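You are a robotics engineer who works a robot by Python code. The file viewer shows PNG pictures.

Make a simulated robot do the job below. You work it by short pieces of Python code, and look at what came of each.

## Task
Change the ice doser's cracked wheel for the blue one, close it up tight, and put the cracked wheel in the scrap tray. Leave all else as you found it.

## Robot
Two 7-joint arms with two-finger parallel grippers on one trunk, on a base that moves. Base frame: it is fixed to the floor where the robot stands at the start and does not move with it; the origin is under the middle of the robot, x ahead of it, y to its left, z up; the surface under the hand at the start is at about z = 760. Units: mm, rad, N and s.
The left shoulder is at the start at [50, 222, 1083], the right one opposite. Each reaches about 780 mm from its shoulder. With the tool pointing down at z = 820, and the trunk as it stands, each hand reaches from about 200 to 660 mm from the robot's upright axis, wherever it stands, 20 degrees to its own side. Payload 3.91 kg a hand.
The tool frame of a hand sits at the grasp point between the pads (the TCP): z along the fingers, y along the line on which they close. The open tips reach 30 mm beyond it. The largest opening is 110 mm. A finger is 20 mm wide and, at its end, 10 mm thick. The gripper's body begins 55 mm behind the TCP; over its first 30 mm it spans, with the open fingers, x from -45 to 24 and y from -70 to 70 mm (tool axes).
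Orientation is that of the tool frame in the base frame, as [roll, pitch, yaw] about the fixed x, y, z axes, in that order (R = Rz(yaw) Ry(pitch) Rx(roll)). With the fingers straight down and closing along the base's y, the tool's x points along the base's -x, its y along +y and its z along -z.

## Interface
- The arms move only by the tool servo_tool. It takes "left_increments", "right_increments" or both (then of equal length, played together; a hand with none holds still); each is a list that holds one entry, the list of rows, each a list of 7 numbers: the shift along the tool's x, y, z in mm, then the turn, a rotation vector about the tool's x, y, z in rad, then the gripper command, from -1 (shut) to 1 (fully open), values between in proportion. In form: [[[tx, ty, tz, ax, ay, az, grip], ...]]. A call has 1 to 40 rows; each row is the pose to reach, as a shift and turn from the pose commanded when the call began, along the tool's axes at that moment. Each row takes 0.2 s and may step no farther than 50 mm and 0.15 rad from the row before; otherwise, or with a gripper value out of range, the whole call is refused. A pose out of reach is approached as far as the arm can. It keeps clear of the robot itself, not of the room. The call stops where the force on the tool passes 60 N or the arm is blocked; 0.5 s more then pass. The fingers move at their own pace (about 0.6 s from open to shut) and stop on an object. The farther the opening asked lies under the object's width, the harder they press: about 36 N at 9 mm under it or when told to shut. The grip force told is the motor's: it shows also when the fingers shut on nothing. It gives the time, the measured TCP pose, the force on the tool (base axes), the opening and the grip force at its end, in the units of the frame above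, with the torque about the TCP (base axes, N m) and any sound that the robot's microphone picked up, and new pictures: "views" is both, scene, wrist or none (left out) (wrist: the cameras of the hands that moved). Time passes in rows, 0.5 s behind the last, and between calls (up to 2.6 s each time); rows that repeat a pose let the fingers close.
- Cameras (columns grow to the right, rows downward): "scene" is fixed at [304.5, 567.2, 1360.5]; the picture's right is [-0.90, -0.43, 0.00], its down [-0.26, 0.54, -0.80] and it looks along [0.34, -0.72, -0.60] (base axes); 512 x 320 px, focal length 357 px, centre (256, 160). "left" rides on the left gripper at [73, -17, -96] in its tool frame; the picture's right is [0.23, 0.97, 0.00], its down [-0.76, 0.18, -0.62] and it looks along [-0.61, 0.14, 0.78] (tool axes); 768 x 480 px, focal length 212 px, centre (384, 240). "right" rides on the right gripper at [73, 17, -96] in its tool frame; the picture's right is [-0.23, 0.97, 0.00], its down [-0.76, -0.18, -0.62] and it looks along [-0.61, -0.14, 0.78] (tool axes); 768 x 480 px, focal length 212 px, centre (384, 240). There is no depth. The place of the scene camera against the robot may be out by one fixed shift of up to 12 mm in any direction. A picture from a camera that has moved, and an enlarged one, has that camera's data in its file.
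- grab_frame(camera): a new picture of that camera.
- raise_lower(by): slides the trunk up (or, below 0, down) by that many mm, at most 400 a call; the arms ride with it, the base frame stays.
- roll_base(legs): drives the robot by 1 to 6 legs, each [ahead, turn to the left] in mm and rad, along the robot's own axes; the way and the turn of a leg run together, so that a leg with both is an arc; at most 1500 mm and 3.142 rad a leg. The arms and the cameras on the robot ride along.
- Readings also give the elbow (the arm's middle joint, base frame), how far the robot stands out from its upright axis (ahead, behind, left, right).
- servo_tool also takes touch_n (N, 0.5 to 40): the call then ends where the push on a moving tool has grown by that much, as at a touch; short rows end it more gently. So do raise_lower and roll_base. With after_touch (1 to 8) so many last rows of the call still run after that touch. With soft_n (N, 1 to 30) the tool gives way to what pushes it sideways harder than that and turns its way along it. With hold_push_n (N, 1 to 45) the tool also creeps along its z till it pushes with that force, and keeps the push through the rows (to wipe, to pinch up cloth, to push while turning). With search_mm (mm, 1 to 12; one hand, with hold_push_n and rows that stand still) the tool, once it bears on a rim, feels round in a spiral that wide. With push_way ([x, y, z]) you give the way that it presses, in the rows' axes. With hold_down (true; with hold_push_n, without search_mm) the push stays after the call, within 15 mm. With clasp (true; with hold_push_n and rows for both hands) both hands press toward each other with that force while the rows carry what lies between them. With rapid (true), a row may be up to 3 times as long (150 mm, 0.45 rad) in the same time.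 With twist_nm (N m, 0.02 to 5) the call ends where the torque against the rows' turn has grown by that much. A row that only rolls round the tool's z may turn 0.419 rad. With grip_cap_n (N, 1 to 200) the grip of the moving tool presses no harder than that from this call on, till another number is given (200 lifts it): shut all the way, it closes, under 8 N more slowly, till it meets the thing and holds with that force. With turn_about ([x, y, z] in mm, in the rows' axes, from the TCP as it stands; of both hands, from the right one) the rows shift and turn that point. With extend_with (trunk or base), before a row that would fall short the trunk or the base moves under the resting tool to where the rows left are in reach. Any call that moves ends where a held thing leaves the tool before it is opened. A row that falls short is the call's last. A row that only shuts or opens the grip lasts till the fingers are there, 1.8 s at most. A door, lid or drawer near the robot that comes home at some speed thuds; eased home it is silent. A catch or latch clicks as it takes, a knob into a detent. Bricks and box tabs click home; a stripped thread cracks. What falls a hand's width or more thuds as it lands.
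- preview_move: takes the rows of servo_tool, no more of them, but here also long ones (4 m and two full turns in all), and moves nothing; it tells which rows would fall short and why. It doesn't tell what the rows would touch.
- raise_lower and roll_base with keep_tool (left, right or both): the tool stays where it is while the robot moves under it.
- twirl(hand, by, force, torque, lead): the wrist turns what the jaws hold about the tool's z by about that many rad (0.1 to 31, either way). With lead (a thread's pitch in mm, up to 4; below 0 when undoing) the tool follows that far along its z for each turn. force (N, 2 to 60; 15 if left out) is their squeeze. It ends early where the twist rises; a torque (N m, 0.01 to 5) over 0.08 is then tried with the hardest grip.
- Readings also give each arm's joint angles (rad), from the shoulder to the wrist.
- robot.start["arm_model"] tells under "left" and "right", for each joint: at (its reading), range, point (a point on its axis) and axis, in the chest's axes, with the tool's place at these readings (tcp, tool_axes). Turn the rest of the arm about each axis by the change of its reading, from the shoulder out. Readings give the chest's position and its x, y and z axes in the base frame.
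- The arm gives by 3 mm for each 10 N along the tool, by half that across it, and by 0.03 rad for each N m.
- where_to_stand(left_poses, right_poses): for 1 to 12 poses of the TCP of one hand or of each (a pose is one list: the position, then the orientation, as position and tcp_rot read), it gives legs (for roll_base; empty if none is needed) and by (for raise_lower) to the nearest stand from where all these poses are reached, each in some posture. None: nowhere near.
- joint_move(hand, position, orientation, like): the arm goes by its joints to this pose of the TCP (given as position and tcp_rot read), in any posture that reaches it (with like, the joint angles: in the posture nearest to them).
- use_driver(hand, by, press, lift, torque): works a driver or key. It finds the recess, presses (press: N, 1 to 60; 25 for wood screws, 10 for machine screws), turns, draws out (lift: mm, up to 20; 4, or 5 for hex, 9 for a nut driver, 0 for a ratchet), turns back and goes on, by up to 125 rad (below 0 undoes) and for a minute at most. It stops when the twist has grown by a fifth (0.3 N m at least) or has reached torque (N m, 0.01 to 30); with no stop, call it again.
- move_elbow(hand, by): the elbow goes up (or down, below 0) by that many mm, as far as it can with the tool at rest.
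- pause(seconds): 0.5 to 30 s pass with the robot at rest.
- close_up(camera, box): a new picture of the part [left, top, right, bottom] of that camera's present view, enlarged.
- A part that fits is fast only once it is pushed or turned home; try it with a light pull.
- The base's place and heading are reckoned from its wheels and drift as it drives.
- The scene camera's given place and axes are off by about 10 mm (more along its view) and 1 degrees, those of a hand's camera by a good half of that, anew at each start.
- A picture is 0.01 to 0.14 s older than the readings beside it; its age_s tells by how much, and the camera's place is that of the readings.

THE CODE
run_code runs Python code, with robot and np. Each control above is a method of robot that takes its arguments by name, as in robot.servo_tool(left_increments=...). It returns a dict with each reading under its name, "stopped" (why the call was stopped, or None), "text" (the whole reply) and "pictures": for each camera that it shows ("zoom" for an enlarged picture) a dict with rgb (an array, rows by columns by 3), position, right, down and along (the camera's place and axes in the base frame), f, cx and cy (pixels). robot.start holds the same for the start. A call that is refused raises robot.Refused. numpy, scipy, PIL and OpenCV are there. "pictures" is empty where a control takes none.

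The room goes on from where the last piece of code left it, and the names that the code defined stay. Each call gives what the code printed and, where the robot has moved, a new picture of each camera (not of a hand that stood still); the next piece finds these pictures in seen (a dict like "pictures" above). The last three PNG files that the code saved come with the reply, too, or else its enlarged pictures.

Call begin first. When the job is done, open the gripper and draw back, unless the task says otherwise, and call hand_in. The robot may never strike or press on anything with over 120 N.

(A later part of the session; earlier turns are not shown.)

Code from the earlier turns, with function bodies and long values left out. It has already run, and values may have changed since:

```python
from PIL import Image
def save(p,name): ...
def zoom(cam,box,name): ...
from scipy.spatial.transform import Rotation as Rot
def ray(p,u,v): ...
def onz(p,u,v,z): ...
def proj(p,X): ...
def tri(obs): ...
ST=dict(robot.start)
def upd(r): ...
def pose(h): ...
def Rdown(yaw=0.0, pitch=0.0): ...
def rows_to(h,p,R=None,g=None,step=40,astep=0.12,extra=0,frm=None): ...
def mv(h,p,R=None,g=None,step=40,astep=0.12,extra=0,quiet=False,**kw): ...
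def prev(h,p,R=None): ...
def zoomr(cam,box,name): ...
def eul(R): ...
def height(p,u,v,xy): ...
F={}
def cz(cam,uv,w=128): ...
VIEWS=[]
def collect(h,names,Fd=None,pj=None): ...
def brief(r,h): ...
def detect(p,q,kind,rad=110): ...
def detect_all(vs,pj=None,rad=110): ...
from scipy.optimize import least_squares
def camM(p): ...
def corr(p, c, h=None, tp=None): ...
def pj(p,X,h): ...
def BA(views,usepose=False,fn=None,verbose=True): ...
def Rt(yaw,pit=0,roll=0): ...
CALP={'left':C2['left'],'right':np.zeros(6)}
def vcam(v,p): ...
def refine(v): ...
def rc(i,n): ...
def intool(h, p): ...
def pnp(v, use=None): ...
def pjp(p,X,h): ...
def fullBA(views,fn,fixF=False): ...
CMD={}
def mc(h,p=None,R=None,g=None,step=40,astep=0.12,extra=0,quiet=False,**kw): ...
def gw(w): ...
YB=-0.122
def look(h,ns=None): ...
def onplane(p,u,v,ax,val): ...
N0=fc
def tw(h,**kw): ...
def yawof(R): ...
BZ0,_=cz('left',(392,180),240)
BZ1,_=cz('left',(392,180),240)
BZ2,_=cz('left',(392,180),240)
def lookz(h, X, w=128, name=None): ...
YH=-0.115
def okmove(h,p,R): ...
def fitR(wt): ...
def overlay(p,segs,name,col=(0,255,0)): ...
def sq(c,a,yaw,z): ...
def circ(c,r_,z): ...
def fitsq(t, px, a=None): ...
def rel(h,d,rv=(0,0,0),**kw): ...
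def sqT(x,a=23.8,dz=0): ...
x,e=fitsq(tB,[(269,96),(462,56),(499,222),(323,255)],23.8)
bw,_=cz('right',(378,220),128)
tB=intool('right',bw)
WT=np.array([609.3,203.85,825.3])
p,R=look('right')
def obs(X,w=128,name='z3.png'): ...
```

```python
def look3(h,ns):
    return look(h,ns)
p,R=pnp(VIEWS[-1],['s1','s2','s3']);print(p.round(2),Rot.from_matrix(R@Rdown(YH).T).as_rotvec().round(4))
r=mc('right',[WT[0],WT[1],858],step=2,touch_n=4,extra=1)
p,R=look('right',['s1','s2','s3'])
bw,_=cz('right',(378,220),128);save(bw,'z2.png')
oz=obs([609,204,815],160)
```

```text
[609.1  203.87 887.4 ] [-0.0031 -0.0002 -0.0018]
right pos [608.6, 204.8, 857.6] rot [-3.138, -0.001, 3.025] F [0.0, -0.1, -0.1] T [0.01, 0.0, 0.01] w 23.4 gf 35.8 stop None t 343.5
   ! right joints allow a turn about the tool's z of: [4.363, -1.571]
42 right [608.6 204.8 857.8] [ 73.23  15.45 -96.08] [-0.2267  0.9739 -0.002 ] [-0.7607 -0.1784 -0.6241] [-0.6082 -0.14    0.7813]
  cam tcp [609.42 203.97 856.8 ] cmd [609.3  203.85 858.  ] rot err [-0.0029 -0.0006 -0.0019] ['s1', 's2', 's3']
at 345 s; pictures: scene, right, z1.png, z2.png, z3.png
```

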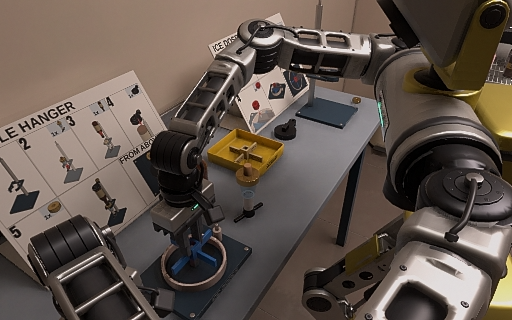

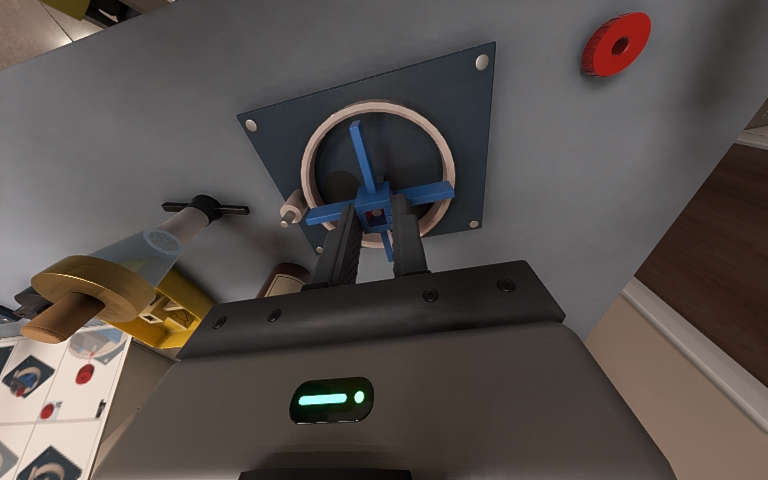

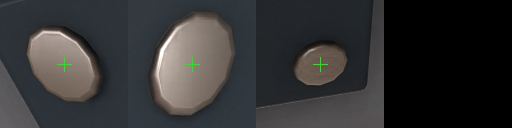

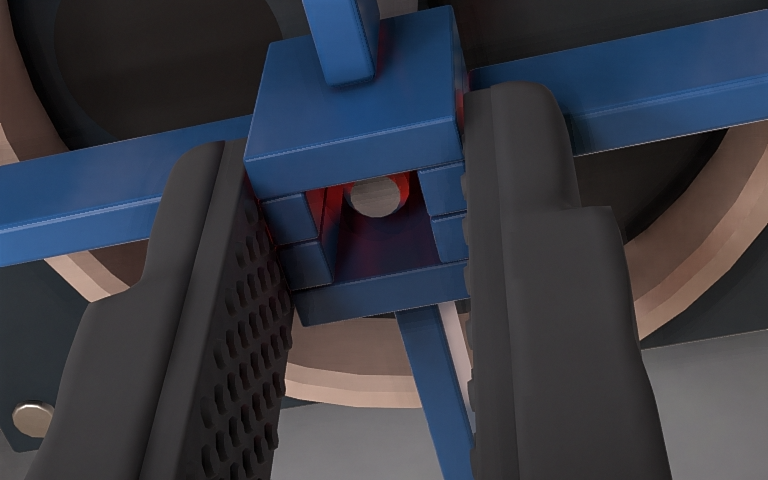

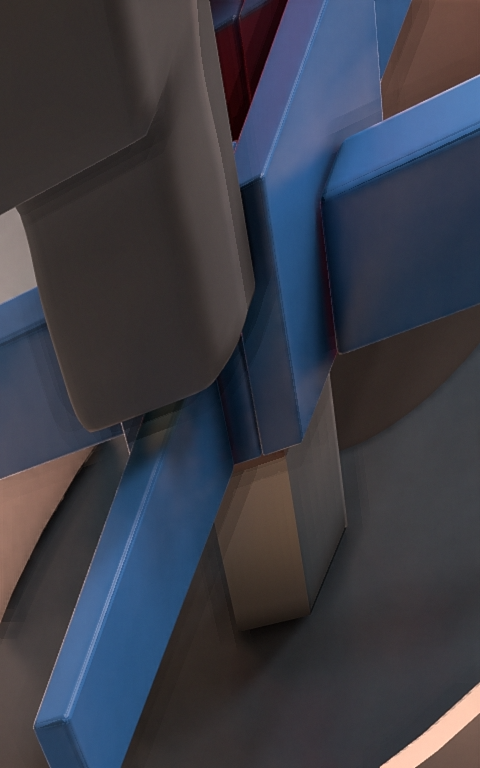

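```python
r=mc('right',[WT[0],WT[1],840],step=1,touch_n=6,extra=1)
if not r['stopped']:
    r=mc('right',[WT[0],WT[1],821],step=1,touch_n=6)
p,R=look('right',['s1','s2','s3']);print(ST['right_mean force'])
bw,_=cz('right',(378,220),128);save(bw,'z2.png')
oz=obs([609,204,800],160)
```

```text
right pos [609.5, 203.6, 840.3] rot [-3.138, 0.001, 3.025] F [1.5, -0.9, -0.6] T [0.01, -0.07, 0.0] w 23.4 gf 36.4 stop None t 348.5
   ! right joints allow a turn about the tool's z of: [4.538, -1.571]
CMD reset
right pos [608.2, 204.6, 825.1] rot [-3.141, 0.001, 3.026] F [3.4, -0.1, 0.3] T [0.02, -0.04, -0.01] w 23.4 gf 35.7 stop stopped in row 18 (right hand): the force on the tool changed by as much as was asked; the commanded pose now lies on the row's line, as far along as the tool got t 352.7
   ! right joints allow a turn about the tool's z of: [4.538, -1.571]
   ! stopped in row 18 (right hand): the force on the tool changed by as much as was asked; the commanded pose now lies on the row's line, as far along as the tool got
43 right [608.2 204.6 825.1] [ 72.95  16.91 -97.73] [-0.2275  0.9737  0.0016] [-0.7618 -0.177  -0.6232] [-0.6067 -0.143   0.782 ]
  cam tcp [609.25 203.48 825.03] cmd [608.2 204.6 825.1] rot err [-0.0001 -0.0031 -0.0021] ['s1', 's2', 's3']
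[3.53, -0.56, 0.82]
at 354 s; pictures: scene, right, z1.png, z2.png, z3.png
```

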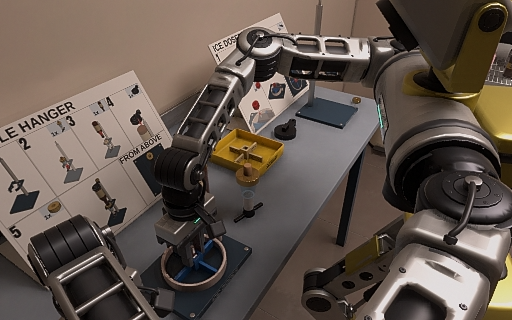

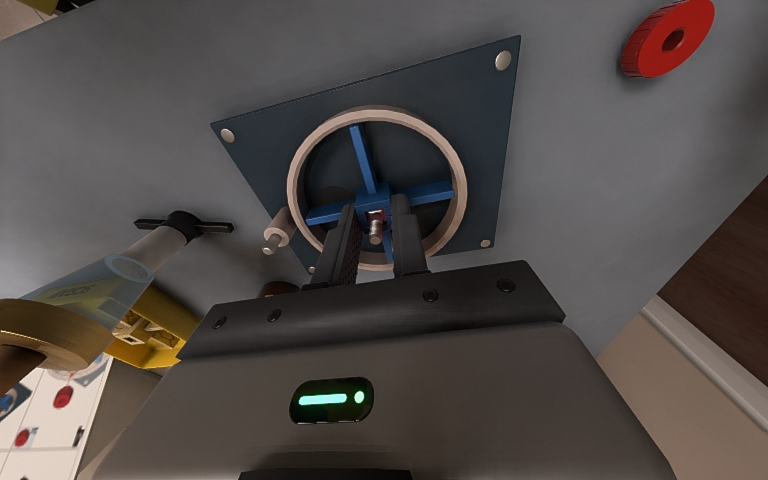

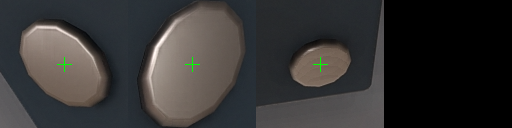

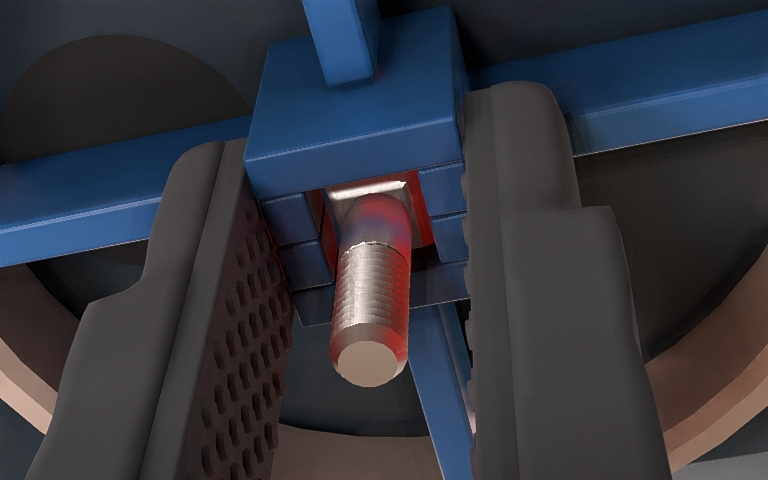

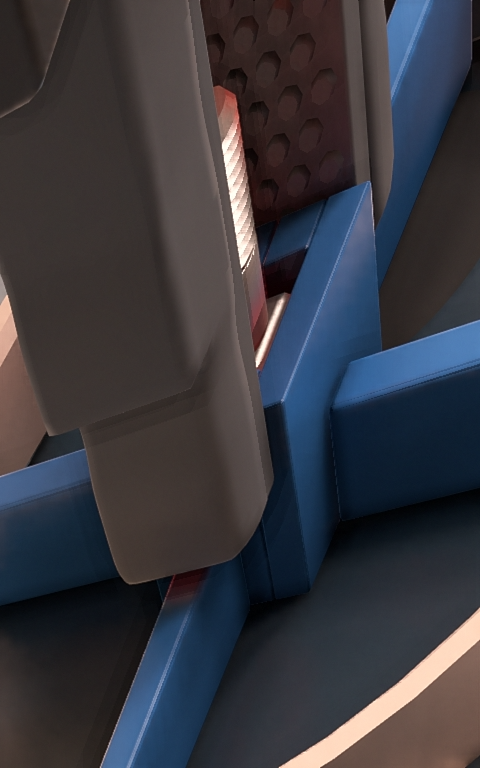

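```python
r=mc('right',g=gw(44),extra=3)
p,R=CMD['right']
r=mc('right',p+[0,0,45],step=8,quiet=True)
r=mc('right',[615,204,885],g=1,step=10,quiet=True,extra=2)
HB=lookz('right',[609,204,800],160)
overlay(HB,[sq(F['stud'],24,YH,805.5),circ(F['stud'],3,829.8)],'z2.png')
r=mc('right',[580,204,1030],step=30,quiet=True)
r=mc('right',[560,0,1030],Rdown(0.2),step=30,quiet=True)
r=mc('right',[590,-130,1020],Rdown(0.25),step=30);print(r['right_elbow'])
```

```text
right pos [604.7, 204.5, 825.8] rot [-3.141, 0.001, 3.026] F [-0.9, 0.1, -1.0] T [-0.01, -0.01, 0.04] w 44.4 gf 0.0 stop None t 354.8
   ! right joints allow a turn about the tool's z of: [4.538, -1.571]
44 right [615.2 204.6 885.2] [ 73.2   16.38 -96.63] [-0.2294  0.9734  0.0016] [-0.7611 -0.1782 -0.6237] [-0.6068 -0.1442  0.7816]
  cam tcp [615.55 203.91 884.82] cmd [615. 204. 885.] rot err [-0.0013 -0.003  -0.0019] ['s1', 's2', 's4']
right pos [586.6, -128.5, 1020.1] rot [-3.138, -0.005, -2.896] F [-0.2, -0.3, 0.1] T [-0.02, 0.05, -0.02] w 110.0 gf 0.0 stop None t 363.1
   ! right joints allow a turn about the tool's z of: [5.236, -1.047]
[532.5, -407.9, 1163.7]
at 363 s; pictures: scene, right, z1.png, z2.png
```

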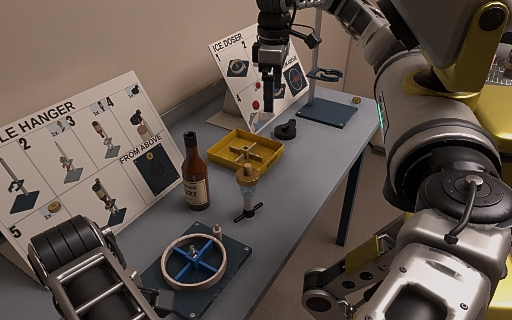

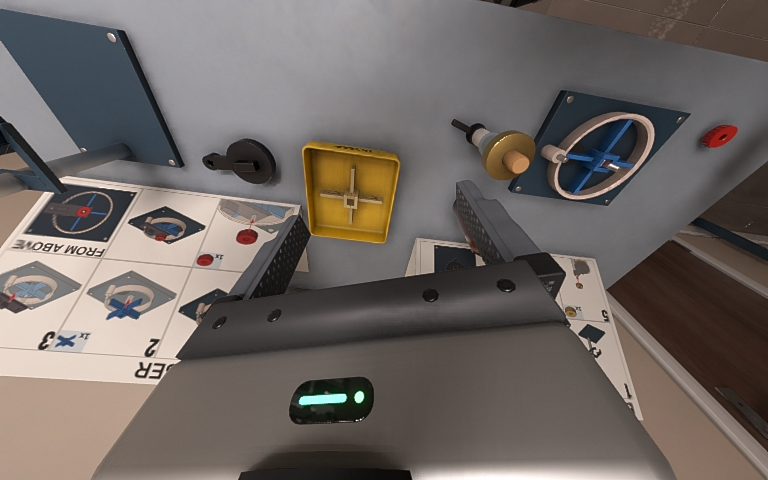

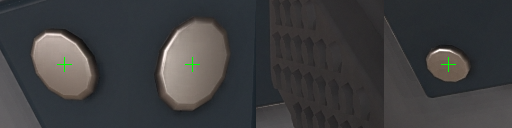

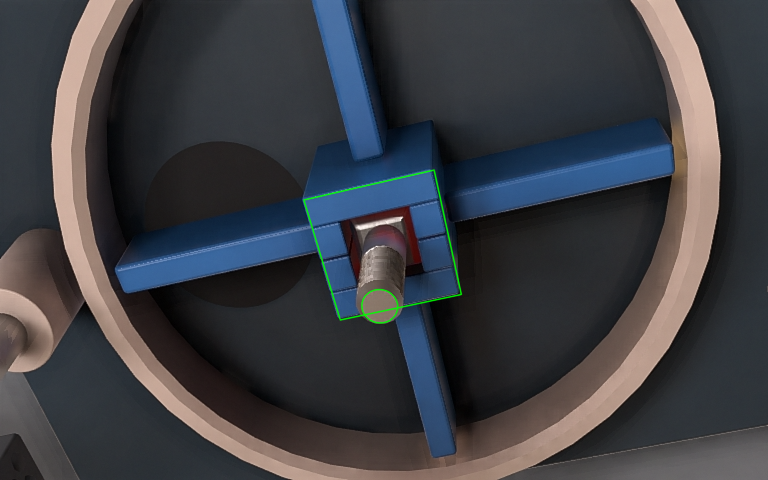

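```python
CMD['left']=pose('left')
r=mc('left',[600,330,930],Rdown(0.6),quiet=True)
r=mc('left',[609,270,930],Rdown(2.0),quiet=True)
r=mc('left',[609,250,930],Rdown(3.4),quiet=True)
r=mc('left',[607,210,925],Rdown(YB+1.5*np.pi),quiet=True)
p,R=look('left');CMD['left']=(p,R)
r=mc('left',[602.7,152.4,885],Rdown(YB+1.5*np.pi),step=10,extra=1)
def twos(z):
    # screw centres s1,s4 in a zoom
    q=corr(z,CALP['left'],'left',pose('left'));return q
BZ3,_=cz('left',(392,180),240);save(BZ3,'z2.png');save(BZ2,'z3.png')
p,R=look('left')
```

```text
45 left [606.9 210.8 925.4] [ 72.81 -19.24 -95.39] [ 2.305e-01  9.731e-01 -5.000e-04] [-0.7611  0.18   -0.6231] [-0.6064  0.144   0.7821]
  cam tcp [607.21 210.35 925.02] cmd [607. 210. 925.] rot err [ 0.0042 -0.0009  0.0019] ['s1', 's2', 's3']
left pos [601.8, 151.2, 884.8] rot [3.138, 0.007, 1.45] F [-0.1, 0.2, -0.1] T [0.0, -0.02, 0.0] w 11.0 gf 35.4 stop None t 375.6
   ! left joints allow a turn about the tool's z of: [5.585, -0.349]
46 left [601.7 151.2 884.5] [ 74.75 -17.37 -95.69] [0.2281 0.9736 0.0011] [-0.7609  0.179  -0.6237] [-0.6075  0.1415  0.7817]
  cam tcp [602.26 152.28 884.36] cmd [602.7 152.4 885. ] rot err [-0.0066 -0.0036  0.0006] ['s1', 's4']
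at 377 s; pictures: scene, left, z2.png, z3.png, z1.png
```

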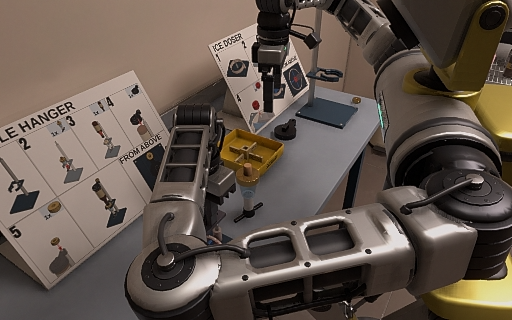

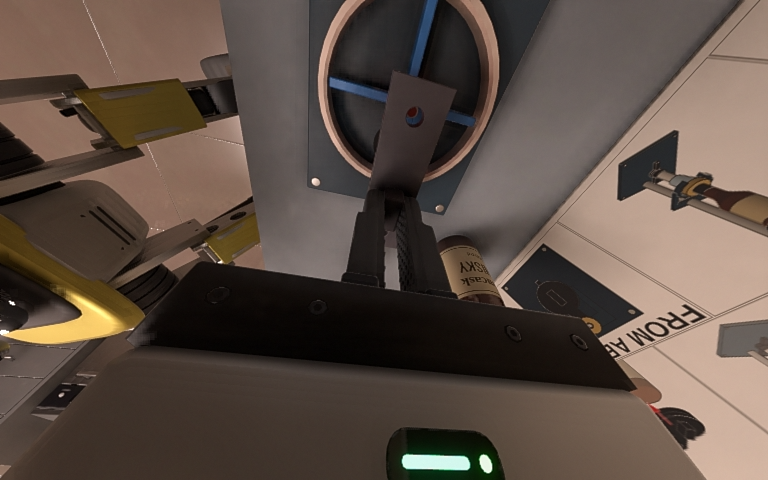

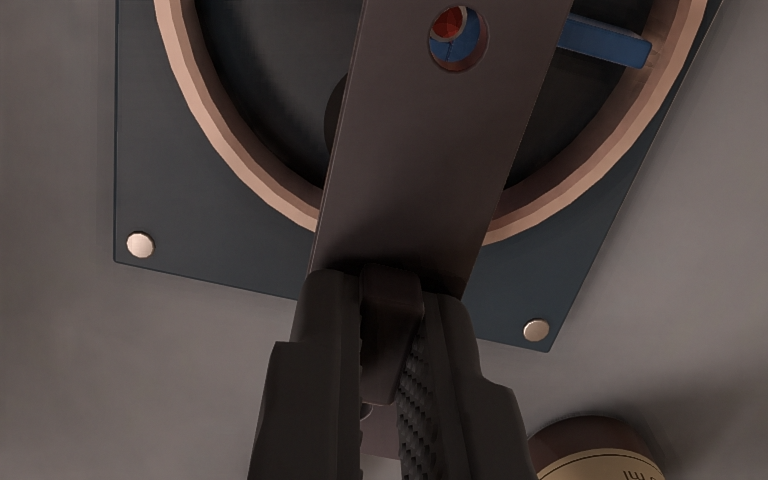

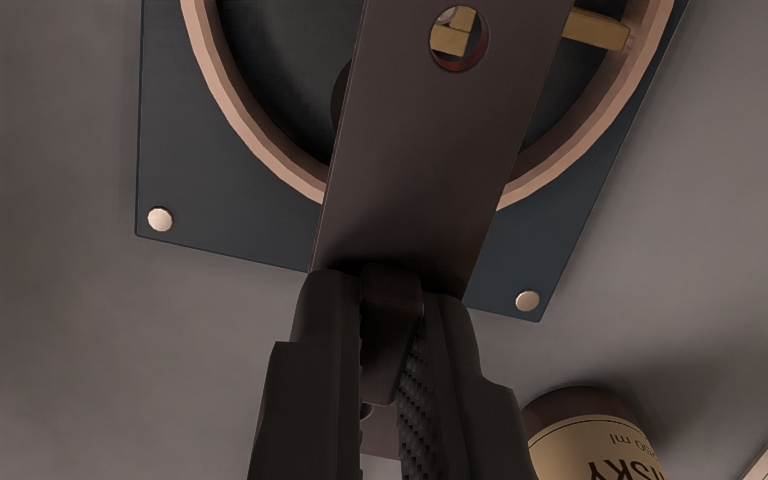

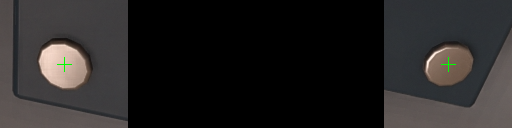

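```python
def pnpz(z,obsd,p0,R0,h='left'):
    uv={}
    for n,q in obsd.items():
        c=detect(z,np.array(q),'screw',30) if n[1] in '1234' else np.array(q,float)
        uv[n]=c if c is not None else np.array(q,float)
    v={'h':h,'pose':(np.array(p0,float),R0),'z':{n:z for n in uv},'uv':uv}
    p,R=pnp(v);return p,R
RB=Rdown(YB+1.5*np.pi)
for nm,z,o,p0 in [('seated',BZ0,dict(s1=(106,304),s4=(562,396),stud=(478,62)),[602,152,847]),('20up',BZ1,dict(s1=(128,271),s4=(552,357),stud=(464,31)),[602,152,867]),('now',BZ3,dict(s1=(140,244),s4=(536,329),stud=(448,21)),[602,152,885])]:
    p,R=pnpz(z,o,p0,RB);print(nm,p.round(2),Rot.from_matrix(R@RB.T).as_rotvec().round(4),'hole',(p+R@np.array([52,0,37])).round(2),'pinhole',(p+R@np.array([-25,0,37])).round(2))
    if nm=='seated':BS=(p,R)
CMD['left']=(p,R)
```

```text
seated [601.73 151.73 846.77] [-0.0029 -0.0116  0.0026] hole [608.35 203.26 809.69] pinhole [599.18 126.8  809.81]
20up [601.13 150.86 866.1 ] [-0.0015 -0.0078 -0.0034] hole [607.93 202.4  829.08] pinhole [598.29 126.   829.11]
now [601.93 152.25 884.61] [-0.0065 -0.0072  0.0027] hole [608.38 203.64 847.32] pinhole [599.22 127.19 847.75]
at 377 s; pictures: none, as the robot has not moved
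```

```python
p,R=CMD['left']
BT=np.array([602.3,152.3,0]);RBn=Rot.from_rotvec([-0.003,-0.005,0.001]).as_matrix()@RB
r=mc('left',BT+[0,0,874],RBn,step=2,touch_n=4,extra=1)
z,_=cz('left',(392,180),240);save(z,'z1.png')
r=mc('left',BT+[0,0,862],step=1,touch_n=5,extra=1)
z,_=cz('left',(392,180),240);save(z,'z2.png')
z,_=cz('right',(590,165),128);save(z,'z3.png')
```

```text
left pos [602.5, 152.3, 874.7] rot [-3.138, -0.001, 1.451] F [0.8, -0.4, -0.3] T [-0.02, -0.01, 0.02] w 11.0 gf 36.1 stop None t 378.2
   ! left joints allow a turn about the tool's z of: [5.585, -0.349]
left pos [603.4, 152.5, 863.2] rot [-3.14, 0.001, 1.451] F [0.3, -0.6, -0.4] T [0.0, -0.01, -0.01] w 11.0 gf 36.5 stop None t 381.0
   ! left joints allow a turn about the tool's z of: [5.585, -0.349]
at 381 s; pictures: scene, left, z1.png, z2.png, z3.png
```

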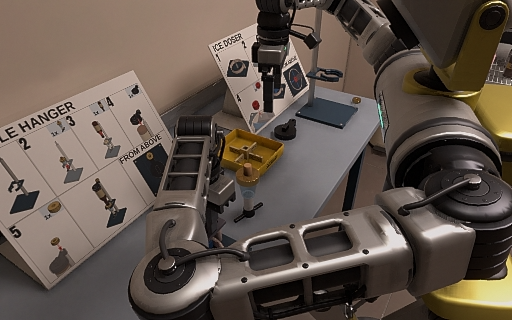

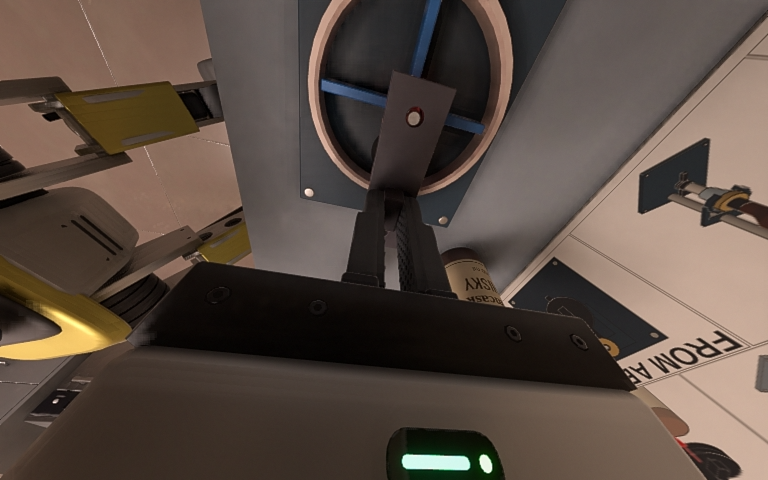

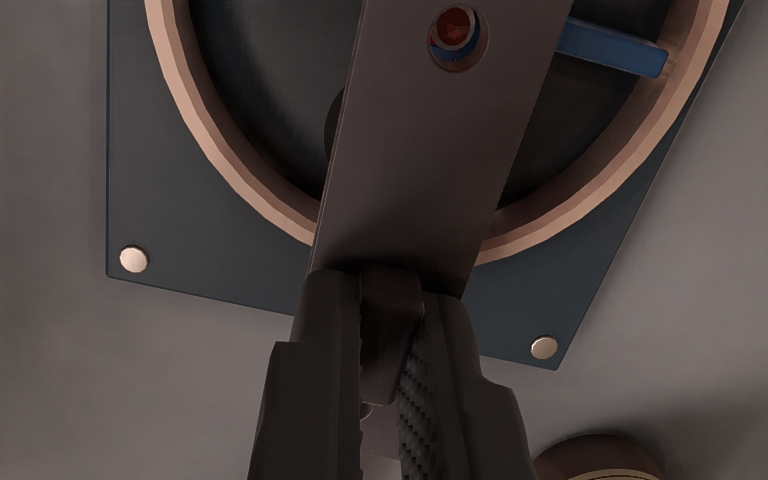

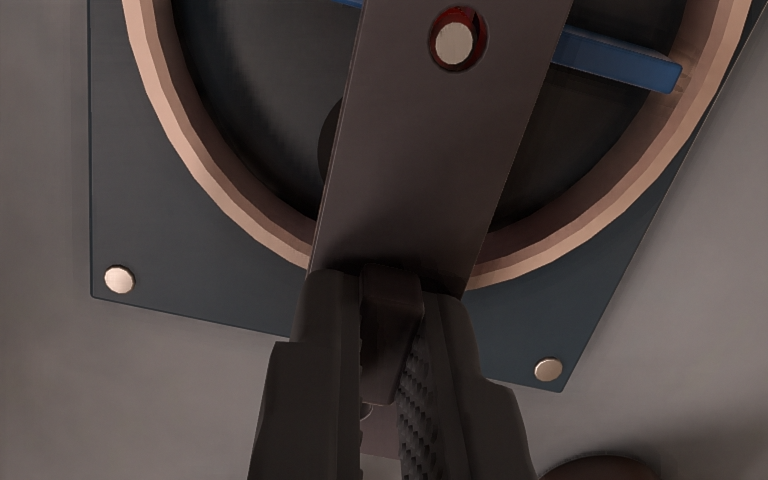

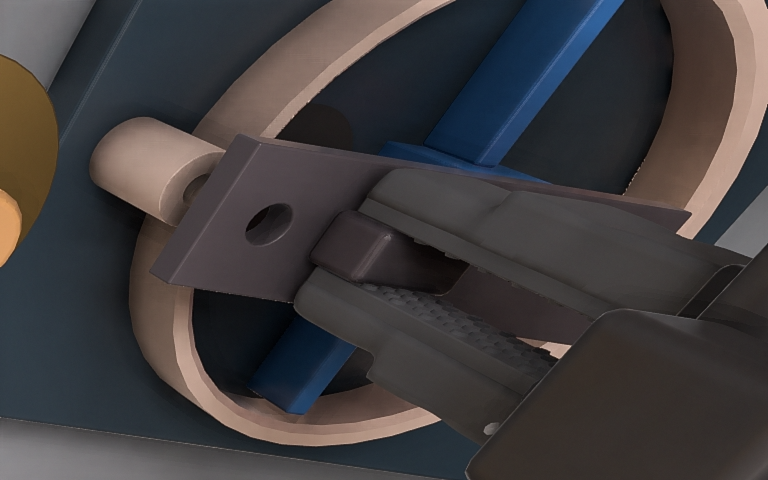

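```python
BT=BT+[-0.6,0,0]
r=mc('left',BT+[0,0,852],step=1,touch_n=6,extra=1)
if not r['stopped']:
    r=mc('left',BT+[0,0,842],step=0.7,touch_n=6)
z,_=cz('left',(392,180),240);save(z,'z2.png');BZ4=z
z,_=cz('right',(590,165),128);save(z,'z3.png')
```

```text
left pos [601.1, 152.8, 853.4] rot [3.14, 0.002, 1.451] F [0.5, -2.9, 0.7] T [-0.1, -0.05, 0.04] w 11.0 gf 36.1 stop None t 383.7
   ! left joints allow a turn about the tool's z of: [5.585, -0.349]
CMD reset
left pos [603.1, 151.5, 847.4] rot [-3.142, 0.0, 1.451] F [0.0, -1.0, 0.5] T [-0.02, -0.03, 0.0] w 11.0 gf 36.1 stop stopped in row 13 (left hand): the force on the tool changed by as much as was asked; the commanded pose now lies on the row's line, as far along as the tool got t 386.9
   ! left joints allow a turn about the tool's z of: [5.585, -0.349]
   ! stopped in row 13 (left hand): the force on the tool changed by as much as was asked; the commanded pose now lies on the row's line, as far along as the tool got
at 387 s; pictures: scene, left, z2.png, z3.png
```

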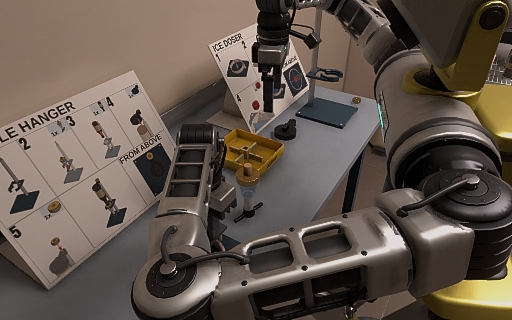

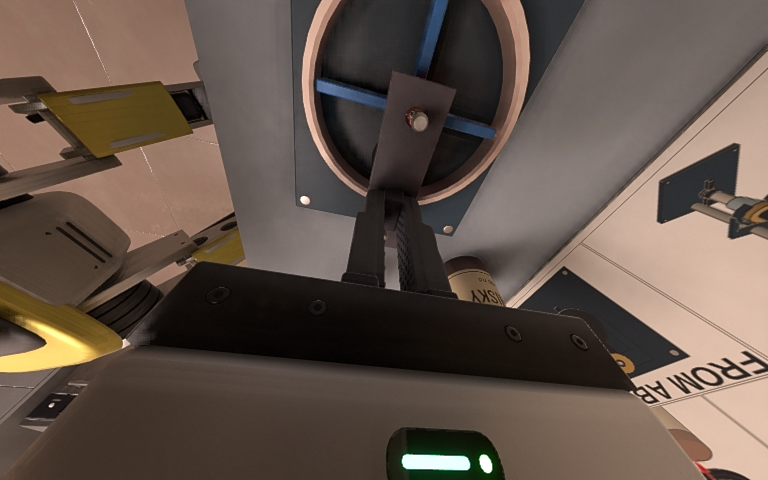

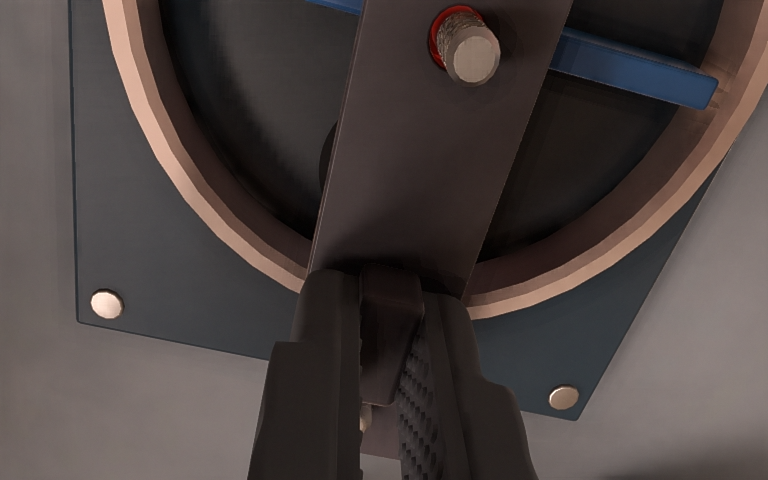

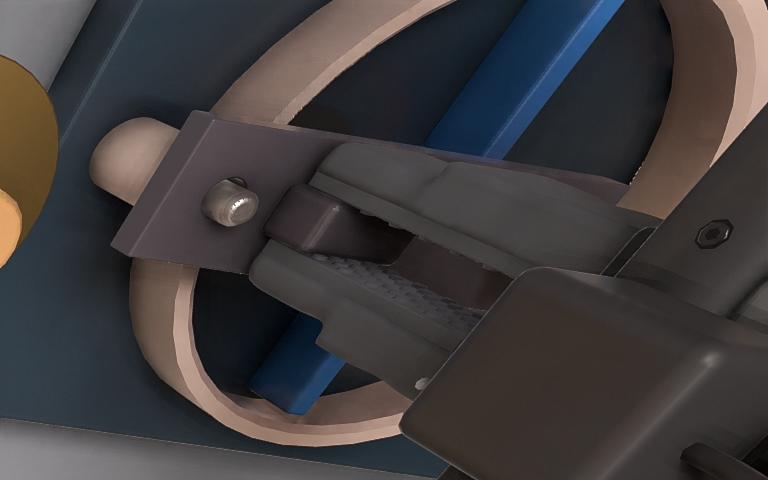

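```python
r=mc('left',g=gw(36),extra=3)
p,R=CMD['left']
r=mc('left',p+[0,0,50],step=10,quiet=True)
r=mc('left',[606,200,905],Rdown(4.4),g=gw(46),step=25,quiet=True)
p,R=look('left');CMD['left']=(p,R)
r=mc('left',[576.3,380,890],Rdown(4.2),step=30,quiet=True)
r=mc('left',[576.3,380,820],step=15,extra=1)
nz,_=cz('left',(388,200),128);save(nz,'z2.png')
```

```text
left pos [603.1, 151.6, 847.4] rot [-3.142, 0.0, 1.451] F [-0.7, -0.2, -0.3] T [-0.03, -0.01, -0.02] w 35.9 gf 0.1 stop None t 388.0
   ! left joints allow a turn about the tool's z of: [5.585, -0.349]
47 left [605.  200.4 905.7] [ 73.27 -18.06 -97.6 ] [0.2279 0.9737 0.0029] [-0.7624  0.1804 -0.6215] [-0.6057  0.1394  0.7834]
  cam tcp [605.1  200.56 906.52] cmd [606. 200. 905.] rot err [-0.0008 -0.0013 -0.0037] ['s2', 's3']
left pos [575.8, 379.5, 819.7] rot [-3.139, 0.002, 1.058] F [-0.7, 0.1, -0.1] T [-0.01, -0.02, 0.02] w 45.8 gf 0.1 stop None t 394.7
   ! left joints allow a turn about the tool's z of: [4.538, -1.396]
at 395 s; pictures: scene, left, z1.png, z2.png
```

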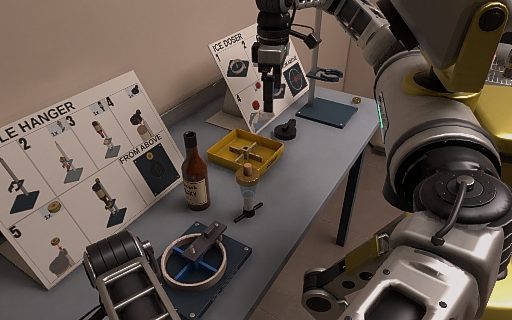

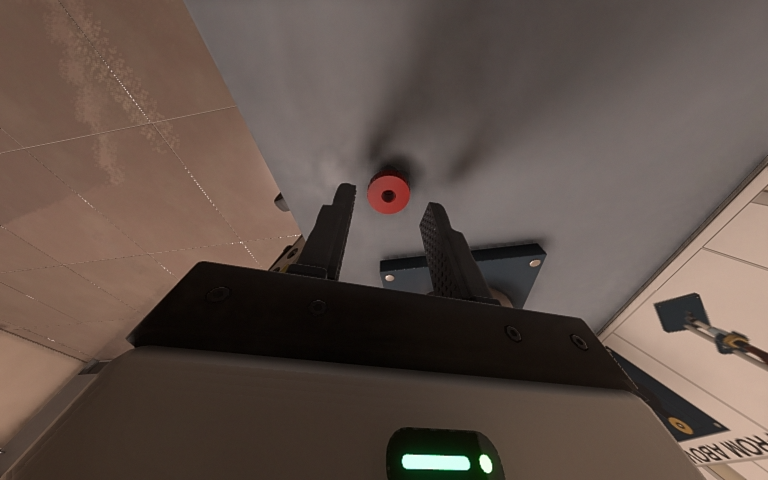

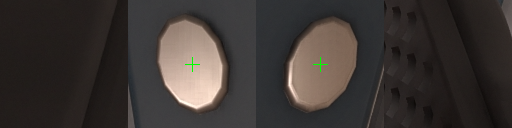

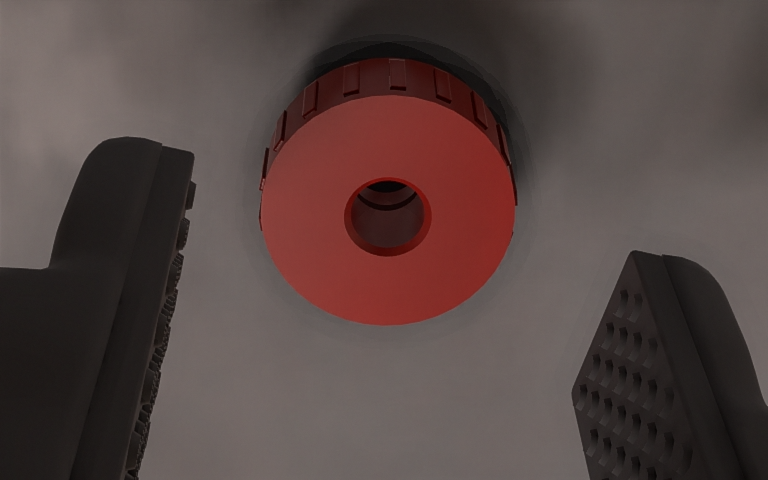

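```python
def fitc(t,px,rad,z=None):
    def res(x):
        zz=x[2] if z is None else z
        return [np.linalg.norm(onplane(t,*q,2,zz)[:2]-x[:2])-rad for q in px]+([0.001*(x[2]-30)])if False else np.array([np.linalg.norm(onplane(t,*q,2,zz)[:2]-x[:2])-rad for q in px]+[1e-3*(x[2]-30)])
    s=least_squares(res,[0,0,30.]);return s.x.round(2),s.fun[:-1].round(2)
tn=intool('left',nz)
x,e=fitc(tn,[(390,95),(385,325),(262,215),(515,212)],15);print(x,e)
x2,e=fitc(tn,[(390,95),(385,325),(262,215),(515,212)],15,43.6);print(x2,e)
print('ref',fitc(intool('left',N0),[(415,141),(412,342),(300,270),(528,240)],15))
r=rel('left',[x2[0],x2[1],26.5],step=4,touch_n=4,extra=1)
nz,_=cz('left',(385,215),160);tn=intool('left',nz)
overlay(tn,[circ([0,0],15,17.1),circ([0,0],5,17.1)],'z2.png')
```

```text
[ 0.11 -0.56 44.06] [ 0.02  0.02 -0.02 -0.02]
[ 0.34 -0.63 30.  ] [-0.03 -0.03 -0.07 -0.07]
ref (array([ 0.26,  0.22, 17.35]), array([ 0.16,  0.19, -0.18, -0.18]))
left pos [575.8, 379.7, 793.3] rot [-3.139, 0.004, 1.058] F [-0.4, 0.0, 0.1] T [0.03, 0.01, -0.01] w 45.8 gf 0.0 stop None t 396.5
   ! left joints allow a turn about the tool's z of: [4.538, -1.396]
at 397 s; pictures: scene, left, z2.png
```

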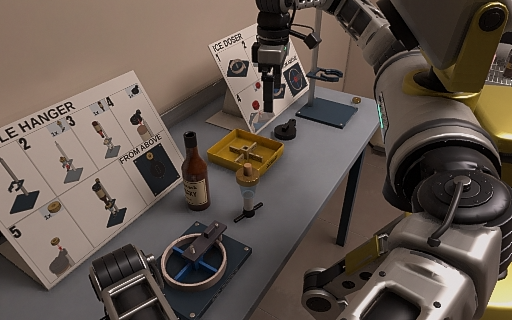

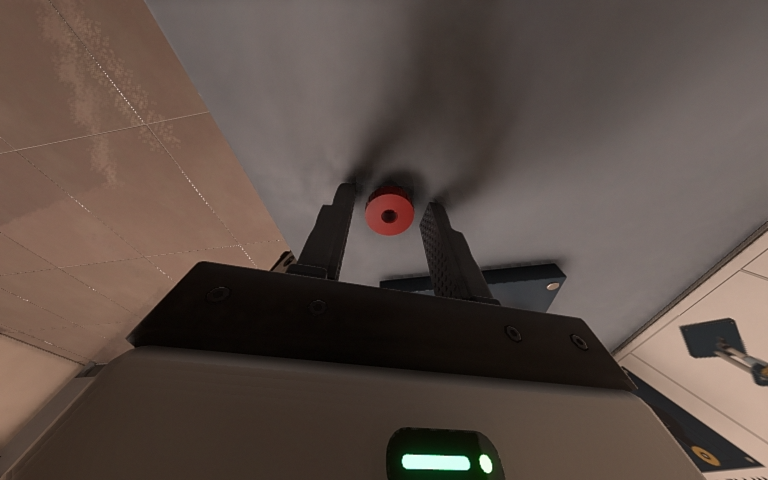

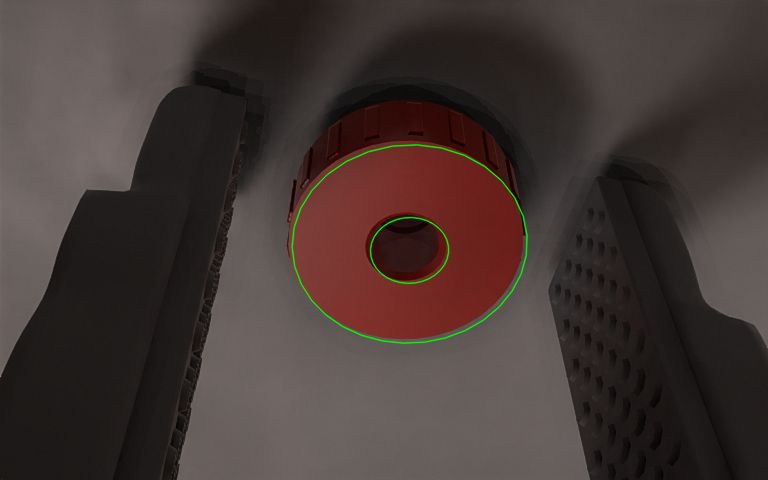

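```python
r=rel('left',[0.3,-0.4,0.3],extra=1,quiet=True)
r=mc('left',g=-1,extra=6,grip_cap_n=25)
p,R=CMD['left']
r=mc('left',p+[0,0,30],step=8,quiet=True)
r=mc('left',p+[0,0,100],step=25,quiet=True)
r=mc('left',[609,204,893],Rdown(4.4),step=30,quiet=True)
p,R=look('left');CMD['left']=(p,R)
r=mc('left',[609,203.9,870],Rdown(4.4),step=6,extra=1)
p,R=look('left')
nz,_=cz('left',(385,215),160);tn=intool('left',nz)
overlay(tn,[circ([0,0],15,17.1),circ([0,0],5,17.1)],'z2.png')
z,_=cz('right',(608,160),128);save(z,'z3.png')
```

```text
left pos [575.8, 379.6, 793.4] rot [-3.139, 0.004, 1.058] F [0.9, 0.2, 0.1] T [-0.03, -0.02, 0.02] w 28.2 gf 21.6 stop None t 399.4
   ! left joints allow a turn about the tool's z of: [4.538, -1.396]
48 left [607.5 204.5 894.4] [ 74.47 -18.03 -94.05] [2.261e-01 9.741e-01 4.000e-04] [-0.7614  0.177  -0.6238] [-0.6076  0.1407  0.7816]
  cam tcp [607.6  205.04 894.34] cmd [609. 204. 893.] rot err [ 0.0013  0.0025 -0.0067] ['s2', 's3']
left pos [612.2, 203.6, 869.0] rot [-3.138, 0.002, 1.262] F [0.5, -0.3, 0.9] T [0.05, 0.02, -0.03] w 28.2 gf 21.8 stop None t 406.0
   ! left joints allow a turn about the tool's z of: [5.236, -0.698]
49 left [612.2 203.5 868.8] [ 72.41 -18.88 -94.28] [2.263e-01 9.740e-01 5.000e-04] [-0.7627  0.1776 -0.6218] [-0.6059  0.1403  0.7831]
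  cam tcp [611.45 202.54 867.79] cmd [609.  203.9 870. ] rot err [0.0061 0.0053 0.0037] ['s1', 's2', 's3']
at 407 s; pictures: scene, left, z1.png, z2.png, z3.png
```

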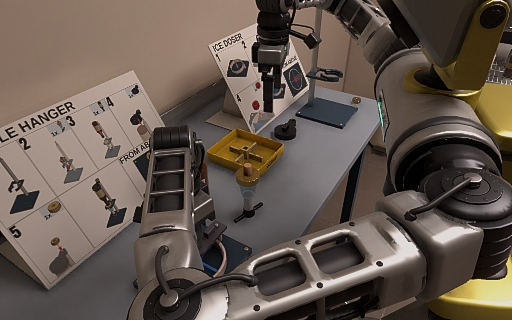

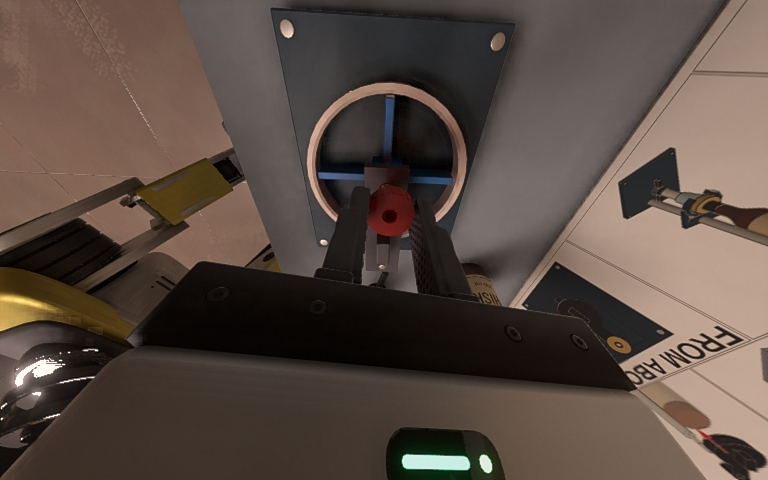

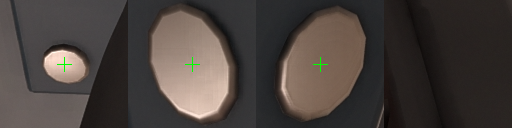

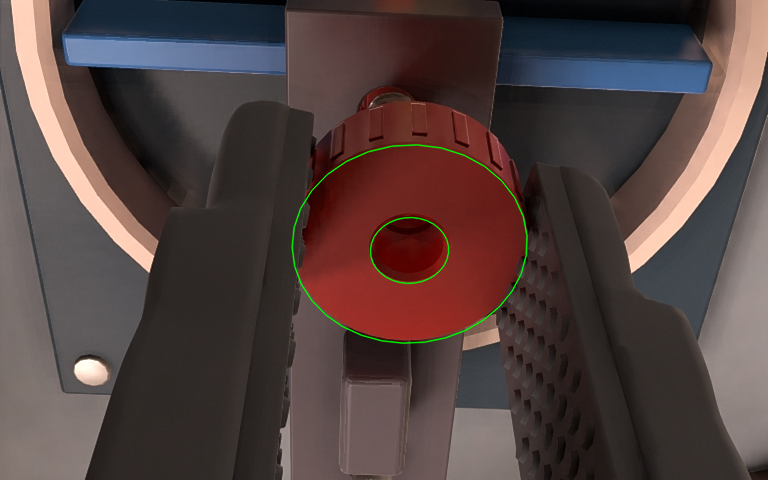

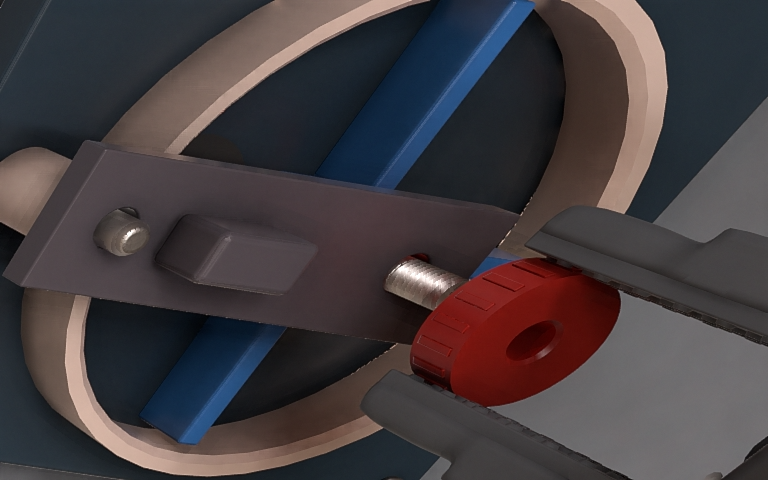

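```python
def align(z,tol=0.35,n=3):
    for i in range(n):
        p,R=look('left',['s1','s2','s3'])
        nb=p+R@np.array([0,0,33.]);e=F['stud'][:2]-nb[:2]
        print('   nut bottom',nb.round(2),'err',e.round(2),ST['left_tcp_rot'])
        if np.linalg.norm(e)<tol:break
        pc,Rc=CMD['left'];mc('left',pc+[e[0],e[1],z-p[2]],extra=2,quiet=True)
    return p,R
p,R=align(866.5)
nz,_=cz('left',(385,215),160);save(nz,'z2.png')
```

```text
50 left [612.2 203.5 868.8] [ 72.51 -18.91 -94.38] [2.264e-01 9.741e-01 5.000e-04] [-0.7627  0.1776 -0.6218] [-0.6058  0.1404  0.7831]
  cam tcp [611.22 203.21 868.68] cmd [609.  203.9 870. ] rot err [-0.001   0.005   0.0022] ['s2', 's3']
   nut bottom [611.05 203.18 835.68] err [-2.02  0.76] [-3.138, 0.002, 1.262]
51 left [608.2 204.5 864.5] [ 73.28 -18.12 -96.88] [2.274e-01 9.739e-01 3.000e-04] [-0.7618  0.1781 -0.6228] [-0.6066  0.1413  0.7823]
  cam tcp [608.42 204.06 866.48] cmd [606.98 204.66 867.82] rot err [0.0001 0.0037 0.0021] ['s2', 's3']
   nut bottom [608.3  204.06 833.48] err [ 0.73 -0.13] [-3.138, 0.002, 1.262]
52 left [608.2 204.5 864.5] [ 73.25 -18.21 -96.88] [2.274e-01 9.739e-01 4.000e-04] [-0.7618  0.1781 -0.6229] [-0.6067  0.1412  0.7823]
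  cam tcp [608.4  204.05 866.46] cmd [607.71 204.53 867.84] rot err [0.0001 0.0037 0.0021] ['s2', 's3']
   nut bottom [608.28 204.05 833.46] err [ 0.75 -0.12] [-3.138, 0.002, 1.262]
at 412 s; pictures: scene, left, z1.png, z2.png
```

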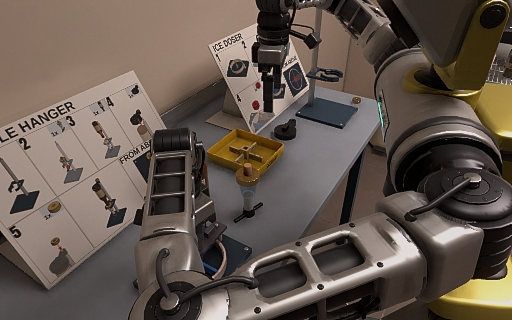

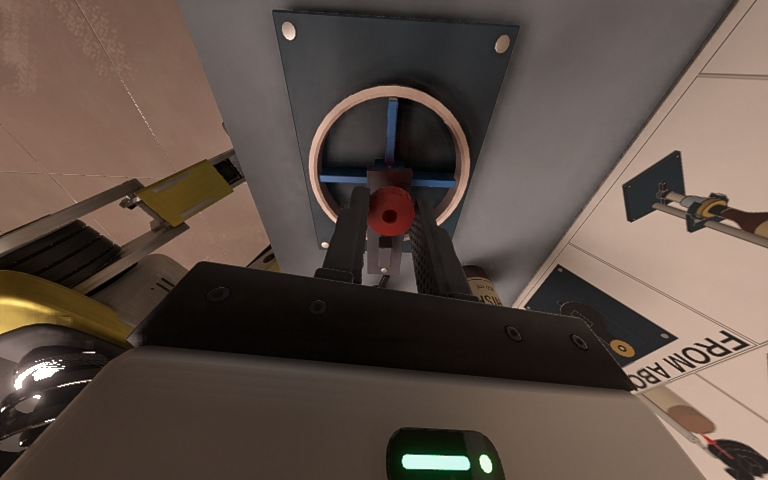

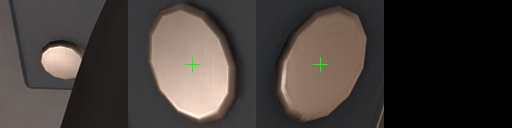

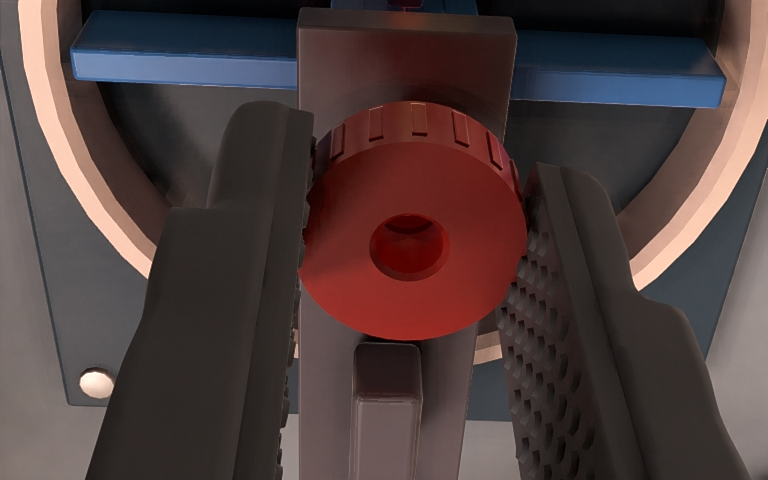

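```python
pc,Rc=CMD['left']
r=mc('left',pc+[-0.4,0,-19],step=0.7,touch_n=4)
p,R=look('left',['s1','s2','s3']);print(ST['left_mean force'],ST['left_torque'])
nz,_=cz('left',(385,215),160);save(nz,'z2.png')
z,_=cz('right',(608,160),128);save(z,'z3.png')
```

```text
CMD reset
left pos [609.7, 202.4, 862.7] rot [-3.136, 0.002, 1.26] F [-0.1, -0.3, -0.9] T [-0.02, 0.03, -0.02] w 28.2 gf 22.3 stop stopped in row 5 (left hand): the force on the tool changed by as much as was asked; the commanded pose now lies on the row's line, as far along as the tool got t 413.7
   ! left joints allow a turn about the tool's z of: [5.236, -0.698]
   ! stopped in row 5 (left hand): the force on the tool changed by as much as was asked; the commanded pose now lies on the row's line, as far along as the tool got
53 left [609.7 202.4 862.7] [ 74.09 -19.4  -96.04] [2.269e-01 9.739e-01 7.000e-04] [-0.7618  0.178  -0.623 ] [-0.6068  0.1409  0.7822]
  cam tcp [610.55 203.19 862.91] cmd [609.7 202.4 862.7] rot err [ 0.0006 -0.0006  0.0007] ['s2', 's3']
[-0.4, 0.33, 0.24] [0.01, 0.01, 0.01]
at 415 s; pictures: scene, z1.png, z2.png, z3.png
```

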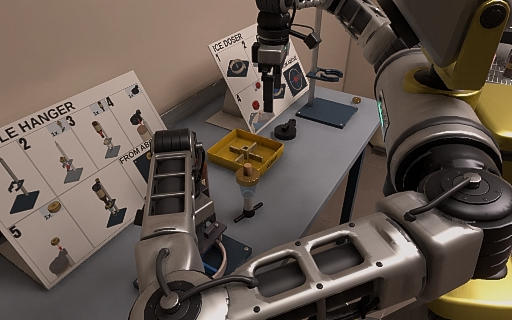

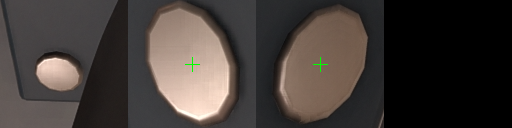

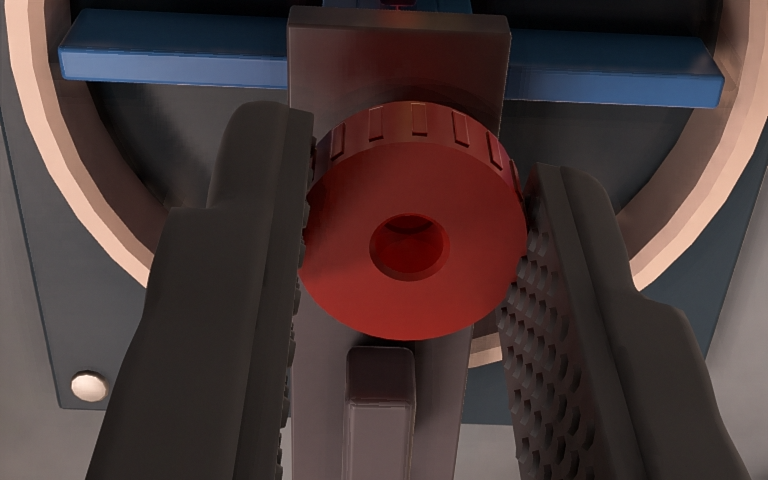

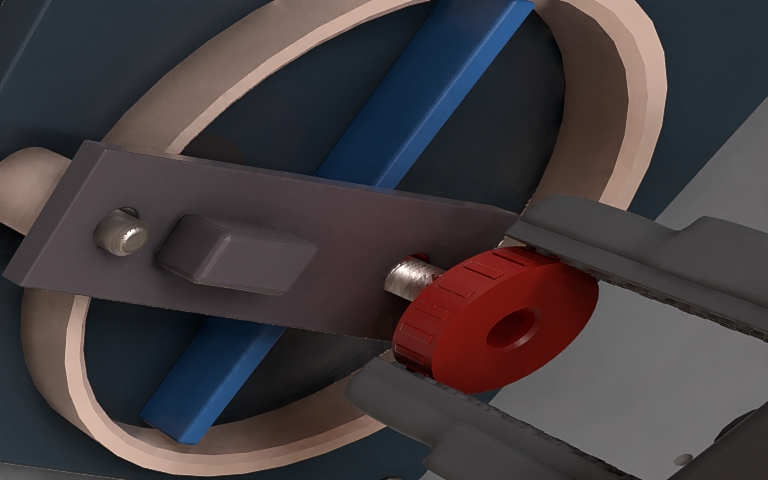

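```python
CMD['left']=(p,CMD['left'][1])
r=mc('left',[609.2,203.8,864.2],extra=2)
p,R=look('left',['s1','s2','s3'])
nz,_=cz('left',(385,215),160);save(nz,'z2.png')
```

```text
left pos [610.0, 203.9, 864.2] rot [-3.138, 0.002, 1.262] F [0.2, -0.8, 0.2] T [0.0, -0.02, 0.0] w 28.2 gf 22.1 stop None t 415.4
   ! left joints allow a turn about the tool's z of: [5.236, -0.698]
54 left [610.  204.  864.2] [ 71.63 -20.   -95.67] [ 2.272e-01  9.739e-01 -3.000e-04] [-0.7619  0.1776 -0.6229] [-0.6066  0.1418  0.7823]
  cam tcp [609.21 203.74 864.4 ] cmd [609.2 203.8 864.2] rot err [-0.0006 -0.0012  0.0006] ['s2', 's3']
at 416 s; pictures: scene, z1.png, z2.png
```

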